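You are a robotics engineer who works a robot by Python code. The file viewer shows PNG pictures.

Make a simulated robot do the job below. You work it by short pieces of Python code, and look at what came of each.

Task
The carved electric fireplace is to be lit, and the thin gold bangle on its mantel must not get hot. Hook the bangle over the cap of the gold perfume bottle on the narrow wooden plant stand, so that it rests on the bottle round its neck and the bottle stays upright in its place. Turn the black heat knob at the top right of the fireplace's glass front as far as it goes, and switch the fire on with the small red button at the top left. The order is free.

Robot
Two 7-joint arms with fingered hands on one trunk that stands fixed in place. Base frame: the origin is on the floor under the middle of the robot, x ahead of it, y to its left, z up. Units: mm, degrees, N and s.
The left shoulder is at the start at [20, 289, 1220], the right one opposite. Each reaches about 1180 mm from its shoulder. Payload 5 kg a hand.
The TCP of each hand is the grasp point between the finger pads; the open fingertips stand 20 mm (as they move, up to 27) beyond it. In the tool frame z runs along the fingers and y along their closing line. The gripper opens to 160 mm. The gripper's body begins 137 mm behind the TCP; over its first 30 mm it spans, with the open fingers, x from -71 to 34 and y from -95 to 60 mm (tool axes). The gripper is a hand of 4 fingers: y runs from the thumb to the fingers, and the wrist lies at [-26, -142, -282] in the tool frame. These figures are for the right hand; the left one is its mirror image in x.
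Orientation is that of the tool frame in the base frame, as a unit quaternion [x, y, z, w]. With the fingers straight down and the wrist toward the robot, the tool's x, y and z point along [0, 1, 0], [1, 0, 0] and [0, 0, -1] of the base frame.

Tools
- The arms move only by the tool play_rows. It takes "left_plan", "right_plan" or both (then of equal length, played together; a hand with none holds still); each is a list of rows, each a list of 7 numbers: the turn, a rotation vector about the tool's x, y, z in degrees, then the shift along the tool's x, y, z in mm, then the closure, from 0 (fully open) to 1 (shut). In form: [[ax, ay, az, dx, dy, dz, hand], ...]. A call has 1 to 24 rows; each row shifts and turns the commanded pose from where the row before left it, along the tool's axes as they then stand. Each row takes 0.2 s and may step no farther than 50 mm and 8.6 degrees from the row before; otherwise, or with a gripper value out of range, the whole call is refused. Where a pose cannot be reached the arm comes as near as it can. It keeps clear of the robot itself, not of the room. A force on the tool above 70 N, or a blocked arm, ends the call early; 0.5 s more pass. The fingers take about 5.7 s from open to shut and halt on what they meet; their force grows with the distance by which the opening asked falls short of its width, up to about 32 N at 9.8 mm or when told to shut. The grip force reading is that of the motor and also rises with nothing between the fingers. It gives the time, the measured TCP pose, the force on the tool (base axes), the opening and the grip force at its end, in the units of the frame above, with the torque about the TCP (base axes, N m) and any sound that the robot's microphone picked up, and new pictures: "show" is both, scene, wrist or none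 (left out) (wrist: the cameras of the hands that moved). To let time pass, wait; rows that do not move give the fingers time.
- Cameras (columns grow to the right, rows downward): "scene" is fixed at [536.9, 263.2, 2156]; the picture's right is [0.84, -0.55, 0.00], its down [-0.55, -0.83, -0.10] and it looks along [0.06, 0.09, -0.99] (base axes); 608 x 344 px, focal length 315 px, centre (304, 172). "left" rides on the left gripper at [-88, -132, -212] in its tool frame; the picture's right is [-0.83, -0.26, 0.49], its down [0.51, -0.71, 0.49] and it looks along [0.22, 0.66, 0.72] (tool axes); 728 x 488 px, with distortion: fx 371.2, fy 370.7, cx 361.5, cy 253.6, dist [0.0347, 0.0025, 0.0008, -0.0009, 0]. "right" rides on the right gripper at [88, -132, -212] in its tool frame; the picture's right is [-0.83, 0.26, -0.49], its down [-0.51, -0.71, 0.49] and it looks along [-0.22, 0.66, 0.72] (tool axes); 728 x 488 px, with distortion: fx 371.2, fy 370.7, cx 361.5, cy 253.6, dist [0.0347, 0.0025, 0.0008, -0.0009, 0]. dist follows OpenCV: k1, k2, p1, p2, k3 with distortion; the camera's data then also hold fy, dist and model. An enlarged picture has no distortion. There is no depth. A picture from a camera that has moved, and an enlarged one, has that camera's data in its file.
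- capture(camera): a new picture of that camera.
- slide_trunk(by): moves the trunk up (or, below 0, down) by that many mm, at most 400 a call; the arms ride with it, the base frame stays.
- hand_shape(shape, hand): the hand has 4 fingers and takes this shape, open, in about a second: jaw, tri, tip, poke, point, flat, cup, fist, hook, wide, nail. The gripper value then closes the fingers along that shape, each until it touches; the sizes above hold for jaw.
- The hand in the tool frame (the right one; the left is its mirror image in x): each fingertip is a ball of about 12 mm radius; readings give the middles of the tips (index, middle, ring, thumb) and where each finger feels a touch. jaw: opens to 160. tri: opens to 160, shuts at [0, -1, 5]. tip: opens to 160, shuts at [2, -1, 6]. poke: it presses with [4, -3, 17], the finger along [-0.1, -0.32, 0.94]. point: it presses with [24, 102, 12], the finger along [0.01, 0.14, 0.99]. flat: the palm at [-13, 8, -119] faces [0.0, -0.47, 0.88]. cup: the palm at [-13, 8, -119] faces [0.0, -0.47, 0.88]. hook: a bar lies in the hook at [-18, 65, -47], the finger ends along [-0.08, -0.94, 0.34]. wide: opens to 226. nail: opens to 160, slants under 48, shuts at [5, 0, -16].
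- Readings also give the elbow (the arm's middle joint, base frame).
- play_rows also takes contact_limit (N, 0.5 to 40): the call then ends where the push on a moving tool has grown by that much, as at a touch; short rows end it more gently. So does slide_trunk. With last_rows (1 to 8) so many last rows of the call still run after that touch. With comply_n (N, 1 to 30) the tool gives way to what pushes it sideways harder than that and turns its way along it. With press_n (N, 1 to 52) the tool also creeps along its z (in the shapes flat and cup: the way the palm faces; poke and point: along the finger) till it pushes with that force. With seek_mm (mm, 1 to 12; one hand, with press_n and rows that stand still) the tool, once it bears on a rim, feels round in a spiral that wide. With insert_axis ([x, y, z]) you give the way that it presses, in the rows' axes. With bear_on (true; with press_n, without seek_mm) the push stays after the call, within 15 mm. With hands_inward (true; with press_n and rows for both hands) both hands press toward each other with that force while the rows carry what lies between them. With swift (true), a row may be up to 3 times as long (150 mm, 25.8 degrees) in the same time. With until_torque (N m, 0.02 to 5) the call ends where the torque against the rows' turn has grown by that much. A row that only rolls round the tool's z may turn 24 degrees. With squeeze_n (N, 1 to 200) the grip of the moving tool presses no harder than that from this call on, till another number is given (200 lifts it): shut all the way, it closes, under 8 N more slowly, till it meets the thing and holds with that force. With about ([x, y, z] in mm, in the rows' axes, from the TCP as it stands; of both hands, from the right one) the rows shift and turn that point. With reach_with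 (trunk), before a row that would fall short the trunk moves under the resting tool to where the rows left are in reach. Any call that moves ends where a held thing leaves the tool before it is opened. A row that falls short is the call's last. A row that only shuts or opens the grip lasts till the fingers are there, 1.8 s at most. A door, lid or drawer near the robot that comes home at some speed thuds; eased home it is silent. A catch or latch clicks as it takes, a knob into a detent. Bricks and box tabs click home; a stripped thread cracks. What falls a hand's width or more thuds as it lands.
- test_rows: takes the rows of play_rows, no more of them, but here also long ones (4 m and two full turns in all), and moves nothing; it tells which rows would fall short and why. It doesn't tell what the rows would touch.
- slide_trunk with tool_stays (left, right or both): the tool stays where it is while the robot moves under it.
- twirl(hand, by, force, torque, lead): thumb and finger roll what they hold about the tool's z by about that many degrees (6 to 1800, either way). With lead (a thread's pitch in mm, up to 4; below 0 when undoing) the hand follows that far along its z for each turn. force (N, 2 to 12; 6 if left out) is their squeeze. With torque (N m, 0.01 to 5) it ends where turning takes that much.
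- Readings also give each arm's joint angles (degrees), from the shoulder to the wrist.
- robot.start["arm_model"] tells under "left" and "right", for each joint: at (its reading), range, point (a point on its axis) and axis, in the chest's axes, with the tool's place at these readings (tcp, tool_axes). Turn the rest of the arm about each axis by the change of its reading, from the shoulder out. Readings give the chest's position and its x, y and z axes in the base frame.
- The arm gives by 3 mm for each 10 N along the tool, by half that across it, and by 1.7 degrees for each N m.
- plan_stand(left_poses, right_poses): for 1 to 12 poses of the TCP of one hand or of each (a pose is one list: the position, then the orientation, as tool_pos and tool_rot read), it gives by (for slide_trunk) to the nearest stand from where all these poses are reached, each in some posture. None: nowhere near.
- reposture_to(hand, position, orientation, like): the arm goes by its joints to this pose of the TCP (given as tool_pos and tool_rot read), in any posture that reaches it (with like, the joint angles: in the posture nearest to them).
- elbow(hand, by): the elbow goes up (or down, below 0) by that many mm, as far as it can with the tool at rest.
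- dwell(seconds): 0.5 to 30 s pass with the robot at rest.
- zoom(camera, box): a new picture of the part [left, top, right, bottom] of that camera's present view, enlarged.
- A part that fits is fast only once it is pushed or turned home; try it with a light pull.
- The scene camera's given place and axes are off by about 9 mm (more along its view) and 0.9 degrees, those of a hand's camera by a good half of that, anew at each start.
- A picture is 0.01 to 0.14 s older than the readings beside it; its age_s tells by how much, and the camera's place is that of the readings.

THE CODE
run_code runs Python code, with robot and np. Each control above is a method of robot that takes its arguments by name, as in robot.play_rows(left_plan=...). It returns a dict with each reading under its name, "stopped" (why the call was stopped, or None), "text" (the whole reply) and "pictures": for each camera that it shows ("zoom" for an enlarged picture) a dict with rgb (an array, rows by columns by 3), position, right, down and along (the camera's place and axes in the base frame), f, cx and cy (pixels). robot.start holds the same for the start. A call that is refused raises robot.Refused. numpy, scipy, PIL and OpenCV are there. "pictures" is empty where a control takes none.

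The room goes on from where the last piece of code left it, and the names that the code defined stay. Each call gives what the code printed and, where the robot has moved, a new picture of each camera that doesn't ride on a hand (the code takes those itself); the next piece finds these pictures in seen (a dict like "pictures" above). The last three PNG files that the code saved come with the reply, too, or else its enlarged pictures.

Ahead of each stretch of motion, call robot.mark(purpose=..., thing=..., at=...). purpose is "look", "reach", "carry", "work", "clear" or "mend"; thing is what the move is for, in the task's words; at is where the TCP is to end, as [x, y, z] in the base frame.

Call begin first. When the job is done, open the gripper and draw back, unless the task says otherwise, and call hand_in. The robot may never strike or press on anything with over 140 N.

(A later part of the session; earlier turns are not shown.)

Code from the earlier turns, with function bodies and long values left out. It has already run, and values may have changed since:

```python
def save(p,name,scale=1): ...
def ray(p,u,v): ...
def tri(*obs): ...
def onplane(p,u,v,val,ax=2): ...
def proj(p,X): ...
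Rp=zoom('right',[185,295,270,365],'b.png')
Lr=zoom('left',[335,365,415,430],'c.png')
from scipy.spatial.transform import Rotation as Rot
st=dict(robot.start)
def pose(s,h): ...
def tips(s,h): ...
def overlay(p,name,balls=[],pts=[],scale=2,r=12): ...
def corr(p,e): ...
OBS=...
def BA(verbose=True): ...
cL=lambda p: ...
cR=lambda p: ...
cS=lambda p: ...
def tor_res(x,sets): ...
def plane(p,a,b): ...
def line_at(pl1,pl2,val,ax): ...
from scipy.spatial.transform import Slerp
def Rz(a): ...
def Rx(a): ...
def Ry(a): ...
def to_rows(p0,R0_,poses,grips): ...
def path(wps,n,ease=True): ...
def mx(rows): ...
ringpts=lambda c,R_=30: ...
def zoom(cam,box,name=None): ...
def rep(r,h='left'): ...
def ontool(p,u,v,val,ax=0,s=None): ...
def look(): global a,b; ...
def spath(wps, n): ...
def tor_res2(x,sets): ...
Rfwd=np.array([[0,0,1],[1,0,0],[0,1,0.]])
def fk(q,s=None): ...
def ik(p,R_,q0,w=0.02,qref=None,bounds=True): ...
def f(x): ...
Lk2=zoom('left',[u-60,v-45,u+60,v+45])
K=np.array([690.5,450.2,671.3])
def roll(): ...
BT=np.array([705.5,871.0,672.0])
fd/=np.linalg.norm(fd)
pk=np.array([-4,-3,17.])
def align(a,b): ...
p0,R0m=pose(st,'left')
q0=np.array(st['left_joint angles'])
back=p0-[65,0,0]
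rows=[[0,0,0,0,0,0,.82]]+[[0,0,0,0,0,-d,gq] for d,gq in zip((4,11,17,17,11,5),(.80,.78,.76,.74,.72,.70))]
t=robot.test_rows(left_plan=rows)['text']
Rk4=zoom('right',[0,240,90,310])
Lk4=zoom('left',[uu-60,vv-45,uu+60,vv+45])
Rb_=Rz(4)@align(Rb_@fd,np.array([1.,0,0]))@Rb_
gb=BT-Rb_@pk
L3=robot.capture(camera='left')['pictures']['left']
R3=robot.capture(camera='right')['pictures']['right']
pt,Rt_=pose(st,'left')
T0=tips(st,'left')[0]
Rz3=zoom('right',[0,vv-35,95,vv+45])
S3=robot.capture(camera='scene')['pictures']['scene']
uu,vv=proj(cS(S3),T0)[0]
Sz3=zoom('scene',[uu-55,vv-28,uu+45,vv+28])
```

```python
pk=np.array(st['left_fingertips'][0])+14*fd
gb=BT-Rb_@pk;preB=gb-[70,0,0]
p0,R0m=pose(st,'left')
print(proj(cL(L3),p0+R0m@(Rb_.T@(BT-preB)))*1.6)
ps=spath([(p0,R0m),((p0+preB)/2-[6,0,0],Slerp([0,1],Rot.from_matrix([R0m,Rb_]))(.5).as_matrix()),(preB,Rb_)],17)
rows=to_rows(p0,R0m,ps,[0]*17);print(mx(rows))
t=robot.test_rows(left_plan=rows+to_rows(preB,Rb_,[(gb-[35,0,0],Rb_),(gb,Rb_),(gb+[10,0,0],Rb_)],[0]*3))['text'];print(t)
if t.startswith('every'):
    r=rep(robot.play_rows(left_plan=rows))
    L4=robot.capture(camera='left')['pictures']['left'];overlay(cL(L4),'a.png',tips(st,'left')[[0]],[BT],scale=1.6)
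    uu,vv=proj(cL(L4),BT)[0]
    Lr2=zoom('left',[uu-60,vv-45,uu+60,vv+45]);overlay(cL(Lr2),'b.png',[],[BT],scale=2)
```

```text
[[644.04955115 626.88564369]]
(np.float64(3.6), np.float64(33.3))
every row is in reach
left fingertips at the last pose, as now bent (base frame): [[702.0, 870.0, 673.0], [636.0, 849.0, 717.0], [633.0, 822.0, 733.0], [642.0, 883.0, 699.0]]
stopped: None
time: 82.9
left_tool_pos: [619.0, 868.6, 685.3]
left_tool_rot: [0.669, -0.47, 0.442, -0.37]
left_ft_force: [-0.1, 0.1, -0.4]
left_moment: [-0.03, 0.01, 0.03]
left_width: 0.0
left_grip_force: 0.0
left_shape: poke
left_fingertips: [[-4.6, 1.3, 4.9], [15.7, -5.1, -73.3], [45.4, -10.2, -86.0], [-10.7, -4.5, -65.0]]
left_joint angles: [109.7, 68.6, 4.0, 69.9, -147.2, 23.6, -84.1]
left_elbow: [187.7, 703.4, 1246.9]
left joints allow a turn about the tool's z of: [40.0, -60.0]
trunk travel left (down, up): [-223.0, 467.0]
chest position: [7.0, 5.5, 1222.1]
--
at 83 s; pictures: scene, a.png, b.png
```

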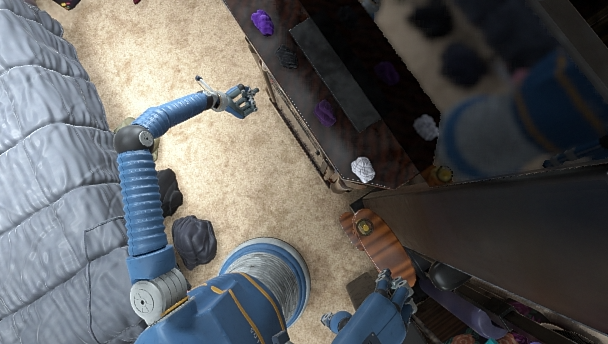

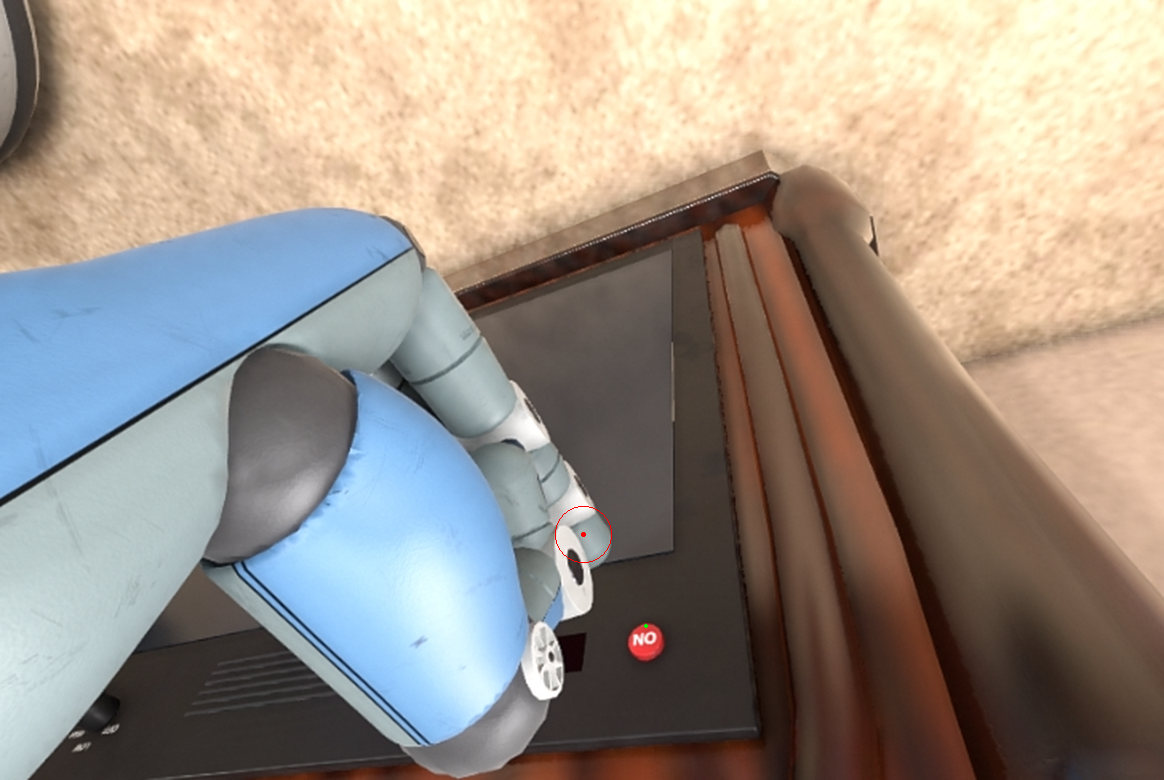

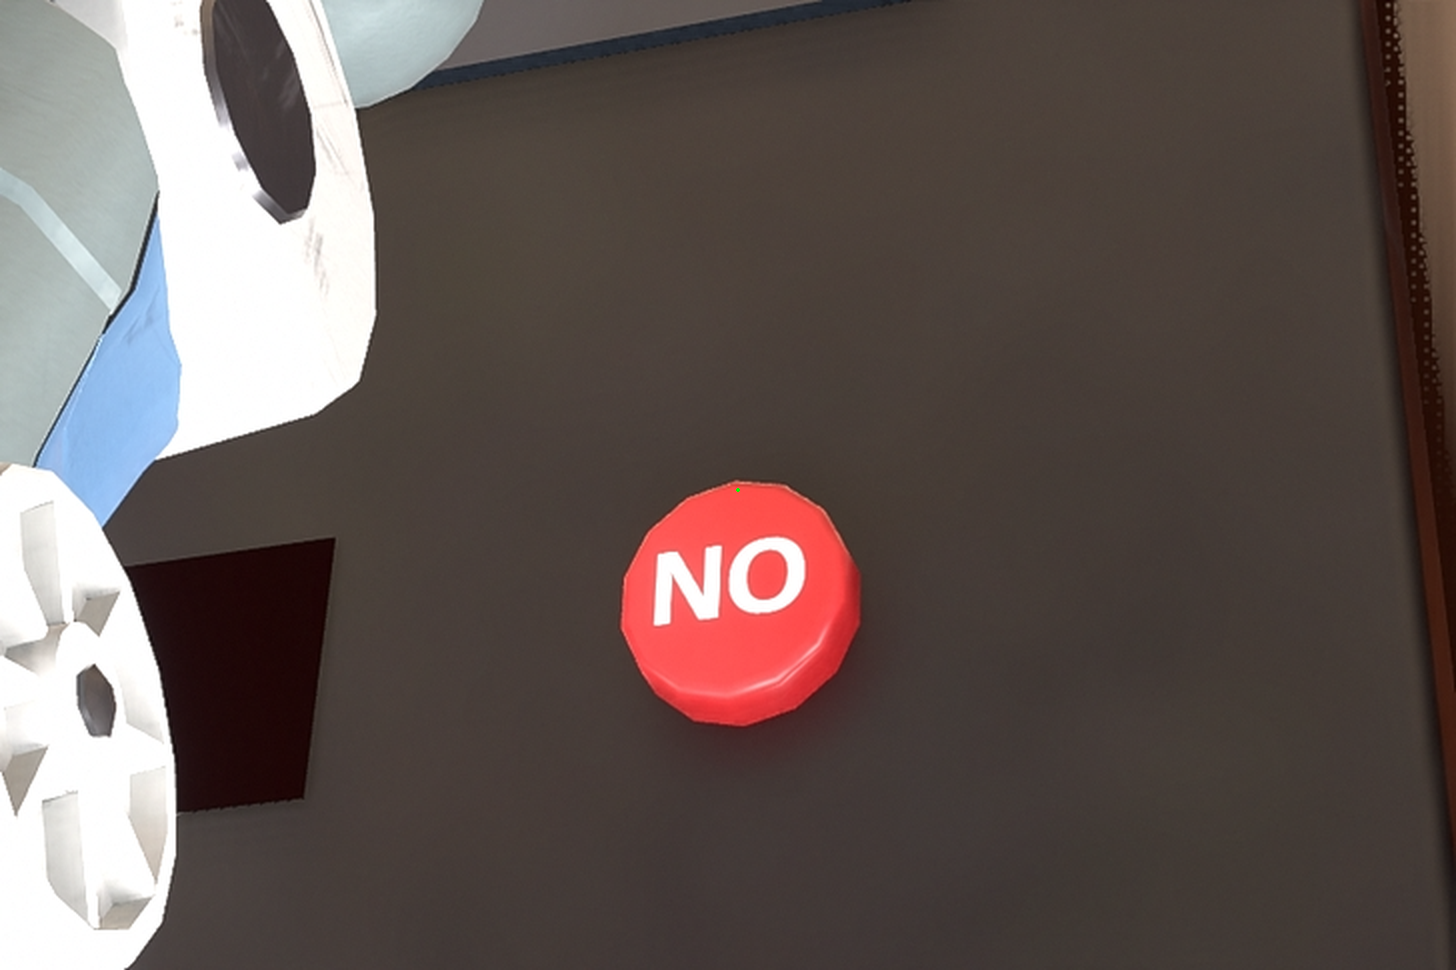

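```python
OBS['button']+=[('l',Lr2,733/2,585/2)]
OBS['knob']+=[('l',Lk4,543/1.5,388/1.5)];OBS['OFF']+=[('l',Lk4,703/1.5,622/1.5)]
OBS['dispTL']=[('l',Lr,400,206),('l',Lr2,304/2,798/2)];OBS['dispBL']=[('l',Lr,425,220),('l',Lr2,335/2,538/2)]
E,P=BA()
for x in (703,706,709): print(onplane(cL(Lr2),733/2,585/2,x,0))
print(np.linalg.norm(onplane(cL(Lr2),622/2,600/2,706,0)-onplane(cL(Lr2),845/2,575/2,706,0)))
```

```text
cost 30.83535230608443 {'l': array([-0.62, -1.61,  5.36,  0.38,  0.14,  0.81]), 'r': array([ 1.04, -1.23, -3.51,  0.52,  0.35,  0.1 ]), 's': array([-1.55, -0.56, -9.6 ,  0.12, -1.23,  0.2 ])}
bangle [ 728.4  355.5 1206.7] [1.2 0.5 1.6]
seam [ 761.9  355.7 1208.2] [1.3 0.5 1.6]
tvc [ 784.6  367.8 1201.4] [1.3 0.5 1.6]
cap [658.9  80.  975.1] [0.7 0.4 1.4]
labTL [644.7  92.9 915.7] [0.7 0.4 1.6]
labBR [643.4  67.4 898.9] [0.7 0.5 1.6]
labBL [644.6  93.2 898. ] [0.7 0.4 1.6]
labTR [643.7  67.4 916.6] [0.7 0.5 1.6]
knob [691.5 449.9 672.2] [0.6 0.3 0.2]
marko [690.6 459.4 677.7] [0.7 0.4 0.4]
glassTR [709.7 415.  620.1] [1.4 0.9 3.5]
ventBR [710.6 539.9 644.6] [1.4 1.3 3.4]
ventTR [710.6 539.6 681.3] [1.4 1.3 3.2]
LOW [710.5 450.2 693.2] [0.7 0.4 0.5]
OFF [710.3 468.  683.3] [0.7 0.4 0.4]
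HIGH [710.5 432.4 682.5] [0.7 0.4 0.4]
button [707.3 870.2 677.9] [1.3 0.5 1. ]
dispTL [710.7 834.8 688.7] [1.4 0.6 1. ]
dispBL [710.1 835.1 667.2] [1.4 0.6 1.1]
[703.  871.9 680.8]
[706.  870.7 678.8]
[709.  869.6 676.8]
17.604544867732333
at 83 s; pictures: none, as the robot has not moved
```

```python
BT=np.array([707.0,870.3,678.0]);pk=np.array([-3.7,-2.7,17.5])
gb=BT-Rb_@pk
p0,R0m=pose(st,'left')
ps=path([(p0,R0m),(gb-[25,0,0],Rb_),(gb-[7,0,0],Rb_)],6)
rows=to_rows(p0,R0m,ps,[0]*6)
d=Rb_.T@np.array([1.,0,0])
press=[[0,0,0,*map(float,d*1.3),0]]*12+[[0,0,0,*map(float,-d*k),0] for k in (4,7,7)]
t=robot.test_rows(left_plan=rows+press)['text'];print(t)
if t.startswith('every'):
    robot.mark(purpose='work',thing='small red button',at=[float(x) for x in (gb+[3,0,0]).round(0)])
    r=rep(robot.play_rows(left_plan=rows))
    pt,Rt_=pose(st,'left');err=pt+Rt_@pk-BT;print('tip - button',err)
    if np.linalg.norm(err[1:])<3:
        r=rep(robot.play_rows(left_plan=press,contact_limit=8,last_rows=3))
    L5=robot.capture(camera='left')['pictures']['left'];save(L5,'a.png',1.6)
    R5=robot.capture(camera='right')['pictures']['right'];save(R5,'b.png',1.6)
```

```text
every row is in reach
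left fingertips at the last pose, as now bent (base frame): [[684.0, 870.0, 678.0], [616.0, 845.0, 715.0], [610.0, 818.0, 732.0], [619.0, 870.0, 706.0]]
stopped: None
time: 84.6
left_tool_pos: [683.0, 865.3, 681.6]
left_tool_rot: [0.669, -0.47, 0.441, -0.369]
left_ft_force: [0.5, 0.0, -1.2]
left_moment: [0.0, 0.02, 0.02]
left_width: 0.0
left_grip_force: 0.0
left_shape: poke
left_fingertips: [[-4.6, 1.3, 4.9], [15.7, -5.1, -73.3], [45.4, -10.2, -86.0], [-10.7, -4.5, -65.0]]
left_joint angles: [100.6, 59.2, 5.5, 60.8, -138.0, 28.5, -82.2]
left_elbow: [256.4, 671.1, 1228.4]
left joints allow a turn about the tool's z of: [50.0, -40.0]
trunk travel left (down, up): [-223.0, 467.0]
chest position: [7.5, 5.1, 1218.9]
--
tip - button [-7.39271456  0.69121532 -0.76327155]
stopped: None
time: 88.8
left_tool_pos: [687.9, 863.5, 682.0]
left_tool_rot: [0.668, -0.47, 0.442, -0.37]
left_ft_force: [0.3, 1.1, 0.5]
left_moment: [0.03, -0.01, 0.02]
left_width: 0.0
left_grip_force: 0.0
left_shape: poke
left_fingertips: [[-4.6, 1.3, 4.9], [15.7, -5.1, -73.3], [45.4, -10.2, -86.0], [-10.4, -5.8, -62.9]]
left_joint angles: [100.4, 58.7, 5.3, 60.3, -137.4, 28.8, -82.1]
left_elbow: [257.3, 669.1, 1229.0]
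left joints allow a turn about the tool's z of: [50.0, -40.0]
a touch in row 14; it went on from row 15
trunk travel left (down, up): [-222.0, 468.0]
chest position: [7.5, 5.1, 1218.9]
heard: click
--
at 89 s; pictures: scene, a.png, b.png
```

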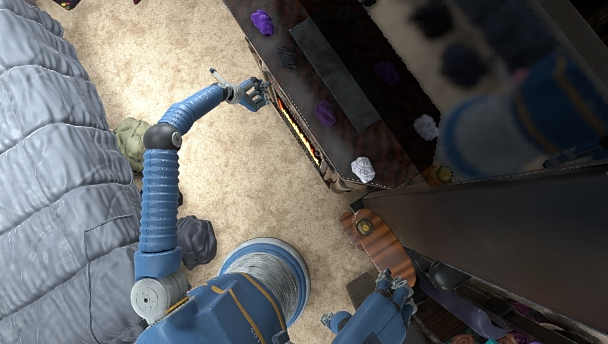

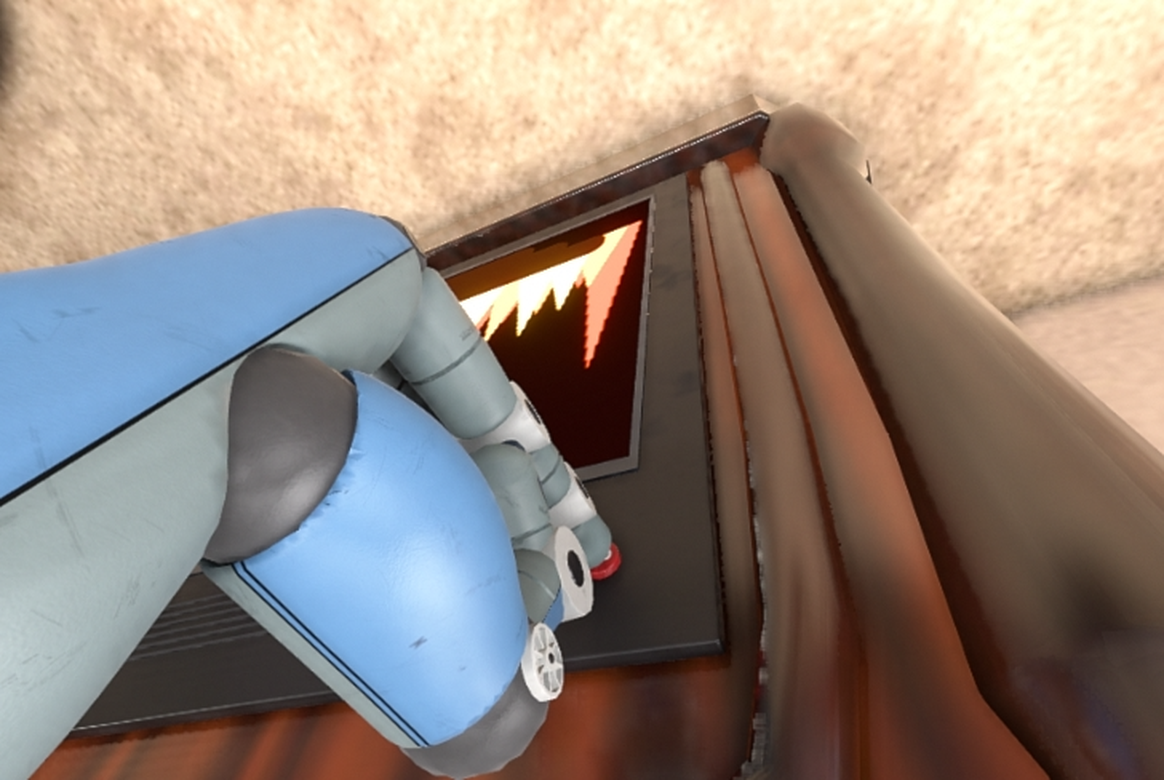

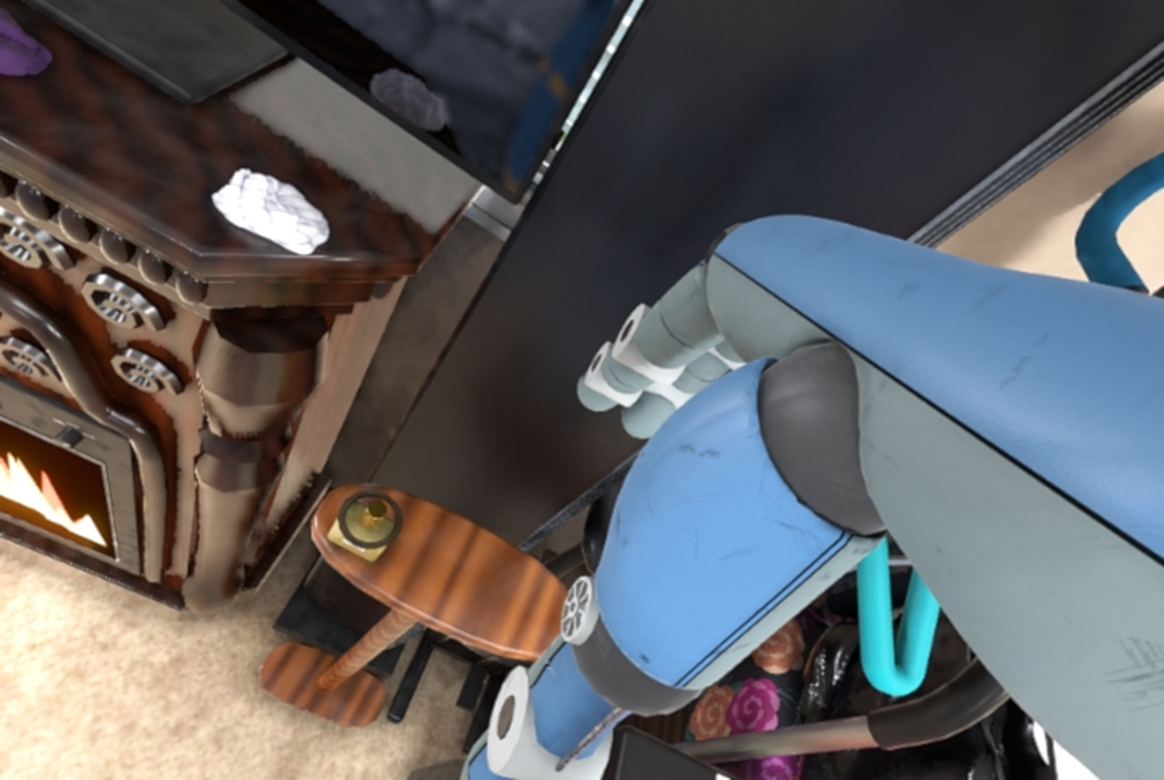

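```python
p0,R0m=pose(st,'left')
end=p0+np.array([-190,-30,25.])
ps=path([(p0,R0m),(p0-[45,0,0],R0m),(end,R0m)],10)
rows=to_rows(p0,R0m,ps,[0]*10)
t=robot.test_rows(left_plan=rows)['text'];print(t,mx(rows))
if t.startswith('every'):
    robot.mark(purpose='clear',thing='small red button',at=[float(x) for x in end.round(0)])
    r=rep(robot.play_rows(left_plan=rows))
    r=rep(robot.hand_shape(shape='jaw',hand='left'))
    save(robot.capture(camera='left')['pictures']['left'],'a.png',1.5)
    z1=zoom('right',[185,295,270,365]);z2=zoom('right',[0,240,110,340])
    save({'rgb':np.concatenate([Rp['rgb'],z1['rgb']],1)},'b.png');save(z2,'c.png',1.4)
```

```text
every row is in reach
left fingertips at the last pose, as now bent (base frame): [[500.0, 839.0, 703.0], [432.0, 815.0, 740.0], [427.0, 788.0, 757.0], [437.0, 841.0, 731.0]] (np.float64(0.0), np.float64(27.1))
stopped: None
time: 91.2
left_tool_pos: [495.9, 836.2, 708.4]
left_tool_rot: [0.668, -0.47, 0.442, -0.37]
left_ft_force: [-1.1, 0.2, 0.0]
left_moment: [0.03, 0.01, 0.0]
left_width: 0.0
left_grip_force: 0.1
left_shape: poke
left_fingertips: [[-4.6, 1.3, 4.9], [15.7, -5.1, -73.3], [45.4, -10.2, -86.0], [-10.4, -5.8, -62.9]]
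left_joint angles: [146.1, 70.7, -35.3, 90.7, -125.6, 20.7, -112.2]
left_elbow: [114.1, 717.1, 1312.0]
left joints allow a turn about the tool's z of: [10.0, -330.0]
trunk travel left (down, up): [-222.0, 468.0]
chest position: [5.4, 6.0, 1219.0]
--
stopped: None
time: 92.1
left_tool_pos: [495.8, 836.3, 708.1]
left_tool_rot: [0.669, -0.47, 0.441, -0.371]
left_ft_force: [-0.7, 0.1, 0.2]
left_moment: [0.02, 0.01, -0.03]
left_width: 150.3
left_grip_force: 0.0
left_shape: jaw
left_fingertips: [[-8.2, 87.6, 6.5], [18.9, 88.6, 7.4], [48.5, 82.1, 2.7], [-0.5, -89.2, 4.1]]
left_joint angles: [146.1, 70.7, -35.3, 90.6, -125.6, 20.8, -112.1]
left_elbow: [114.1, 717.1, 1312.0]
trunk travel left (down, up): [-222.0, 468.0]
chest position: [5.5, 6.1, 1219.0]
--
at 95 s; pictures: scene, a.png, b.png, c.png
```

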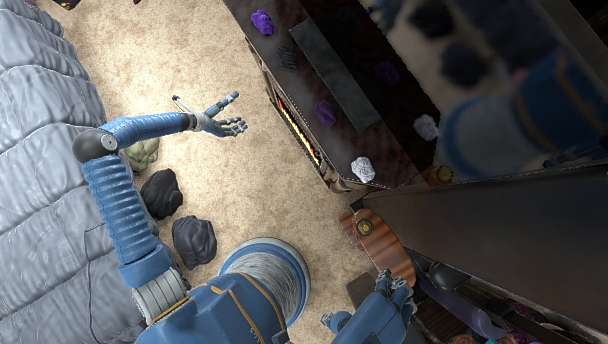

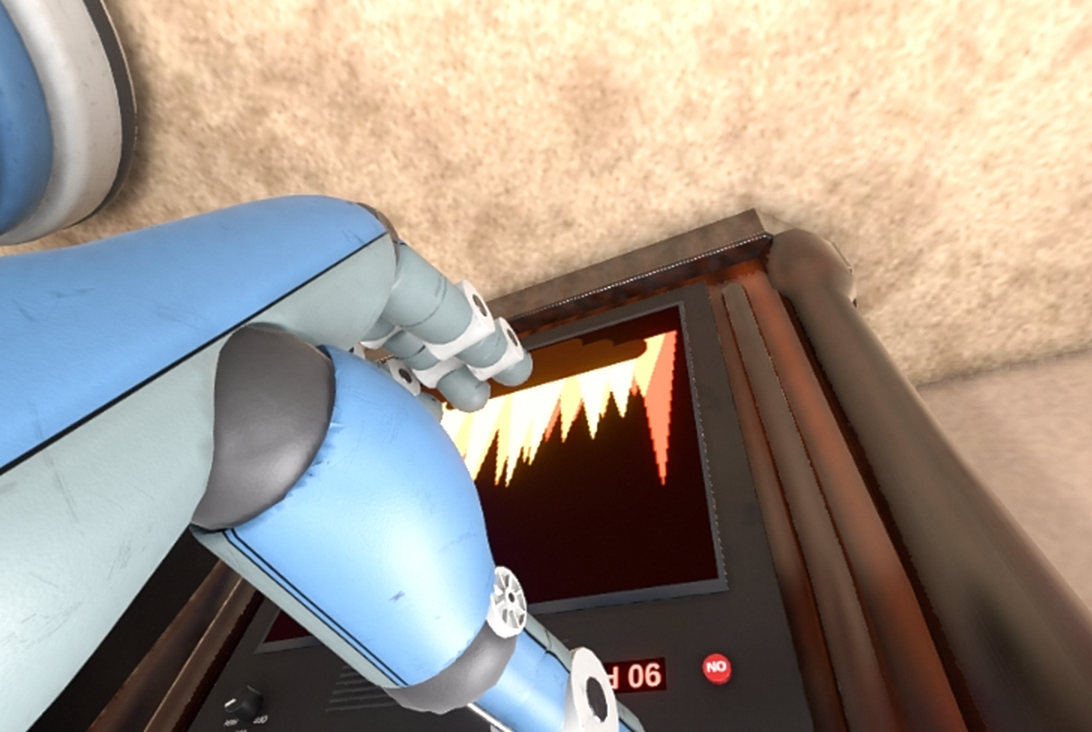

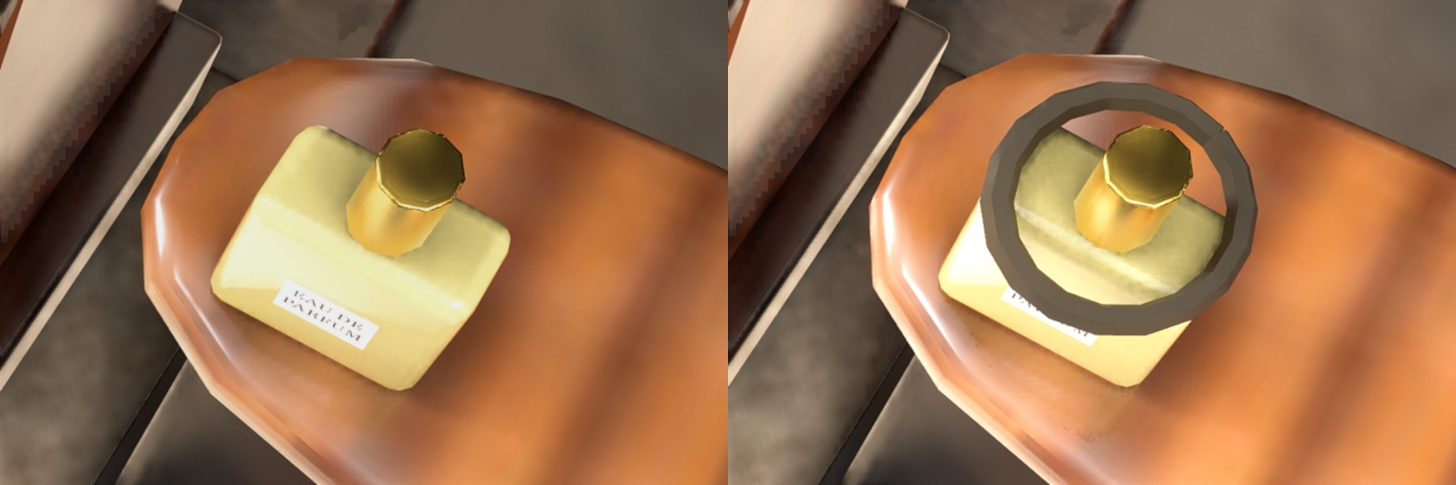

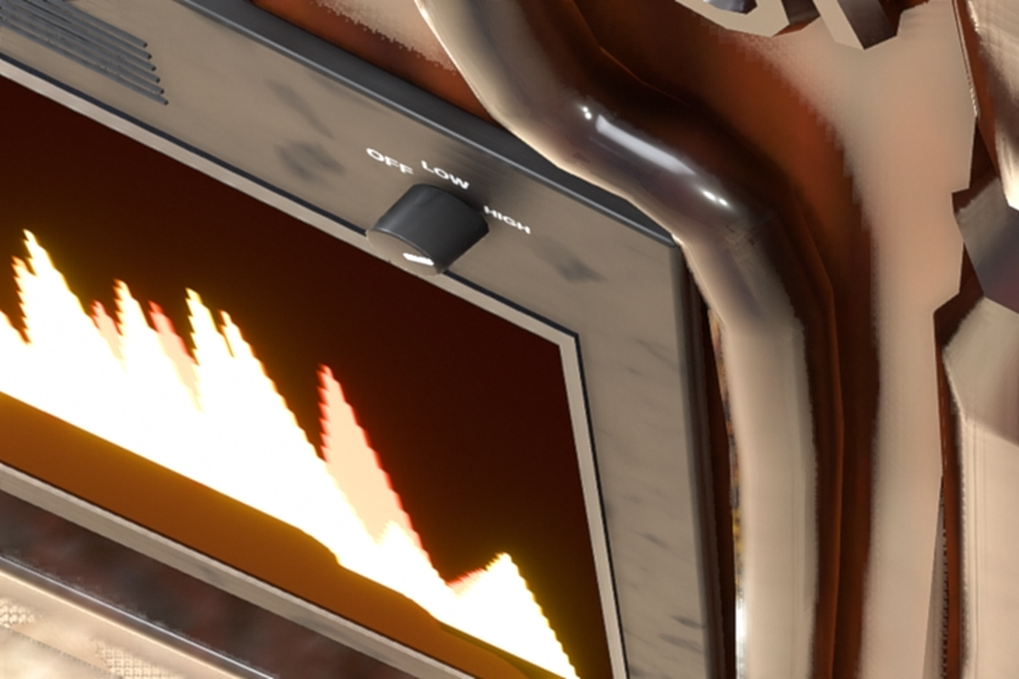

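Request:
hand_in()

```text
Handed in.
```

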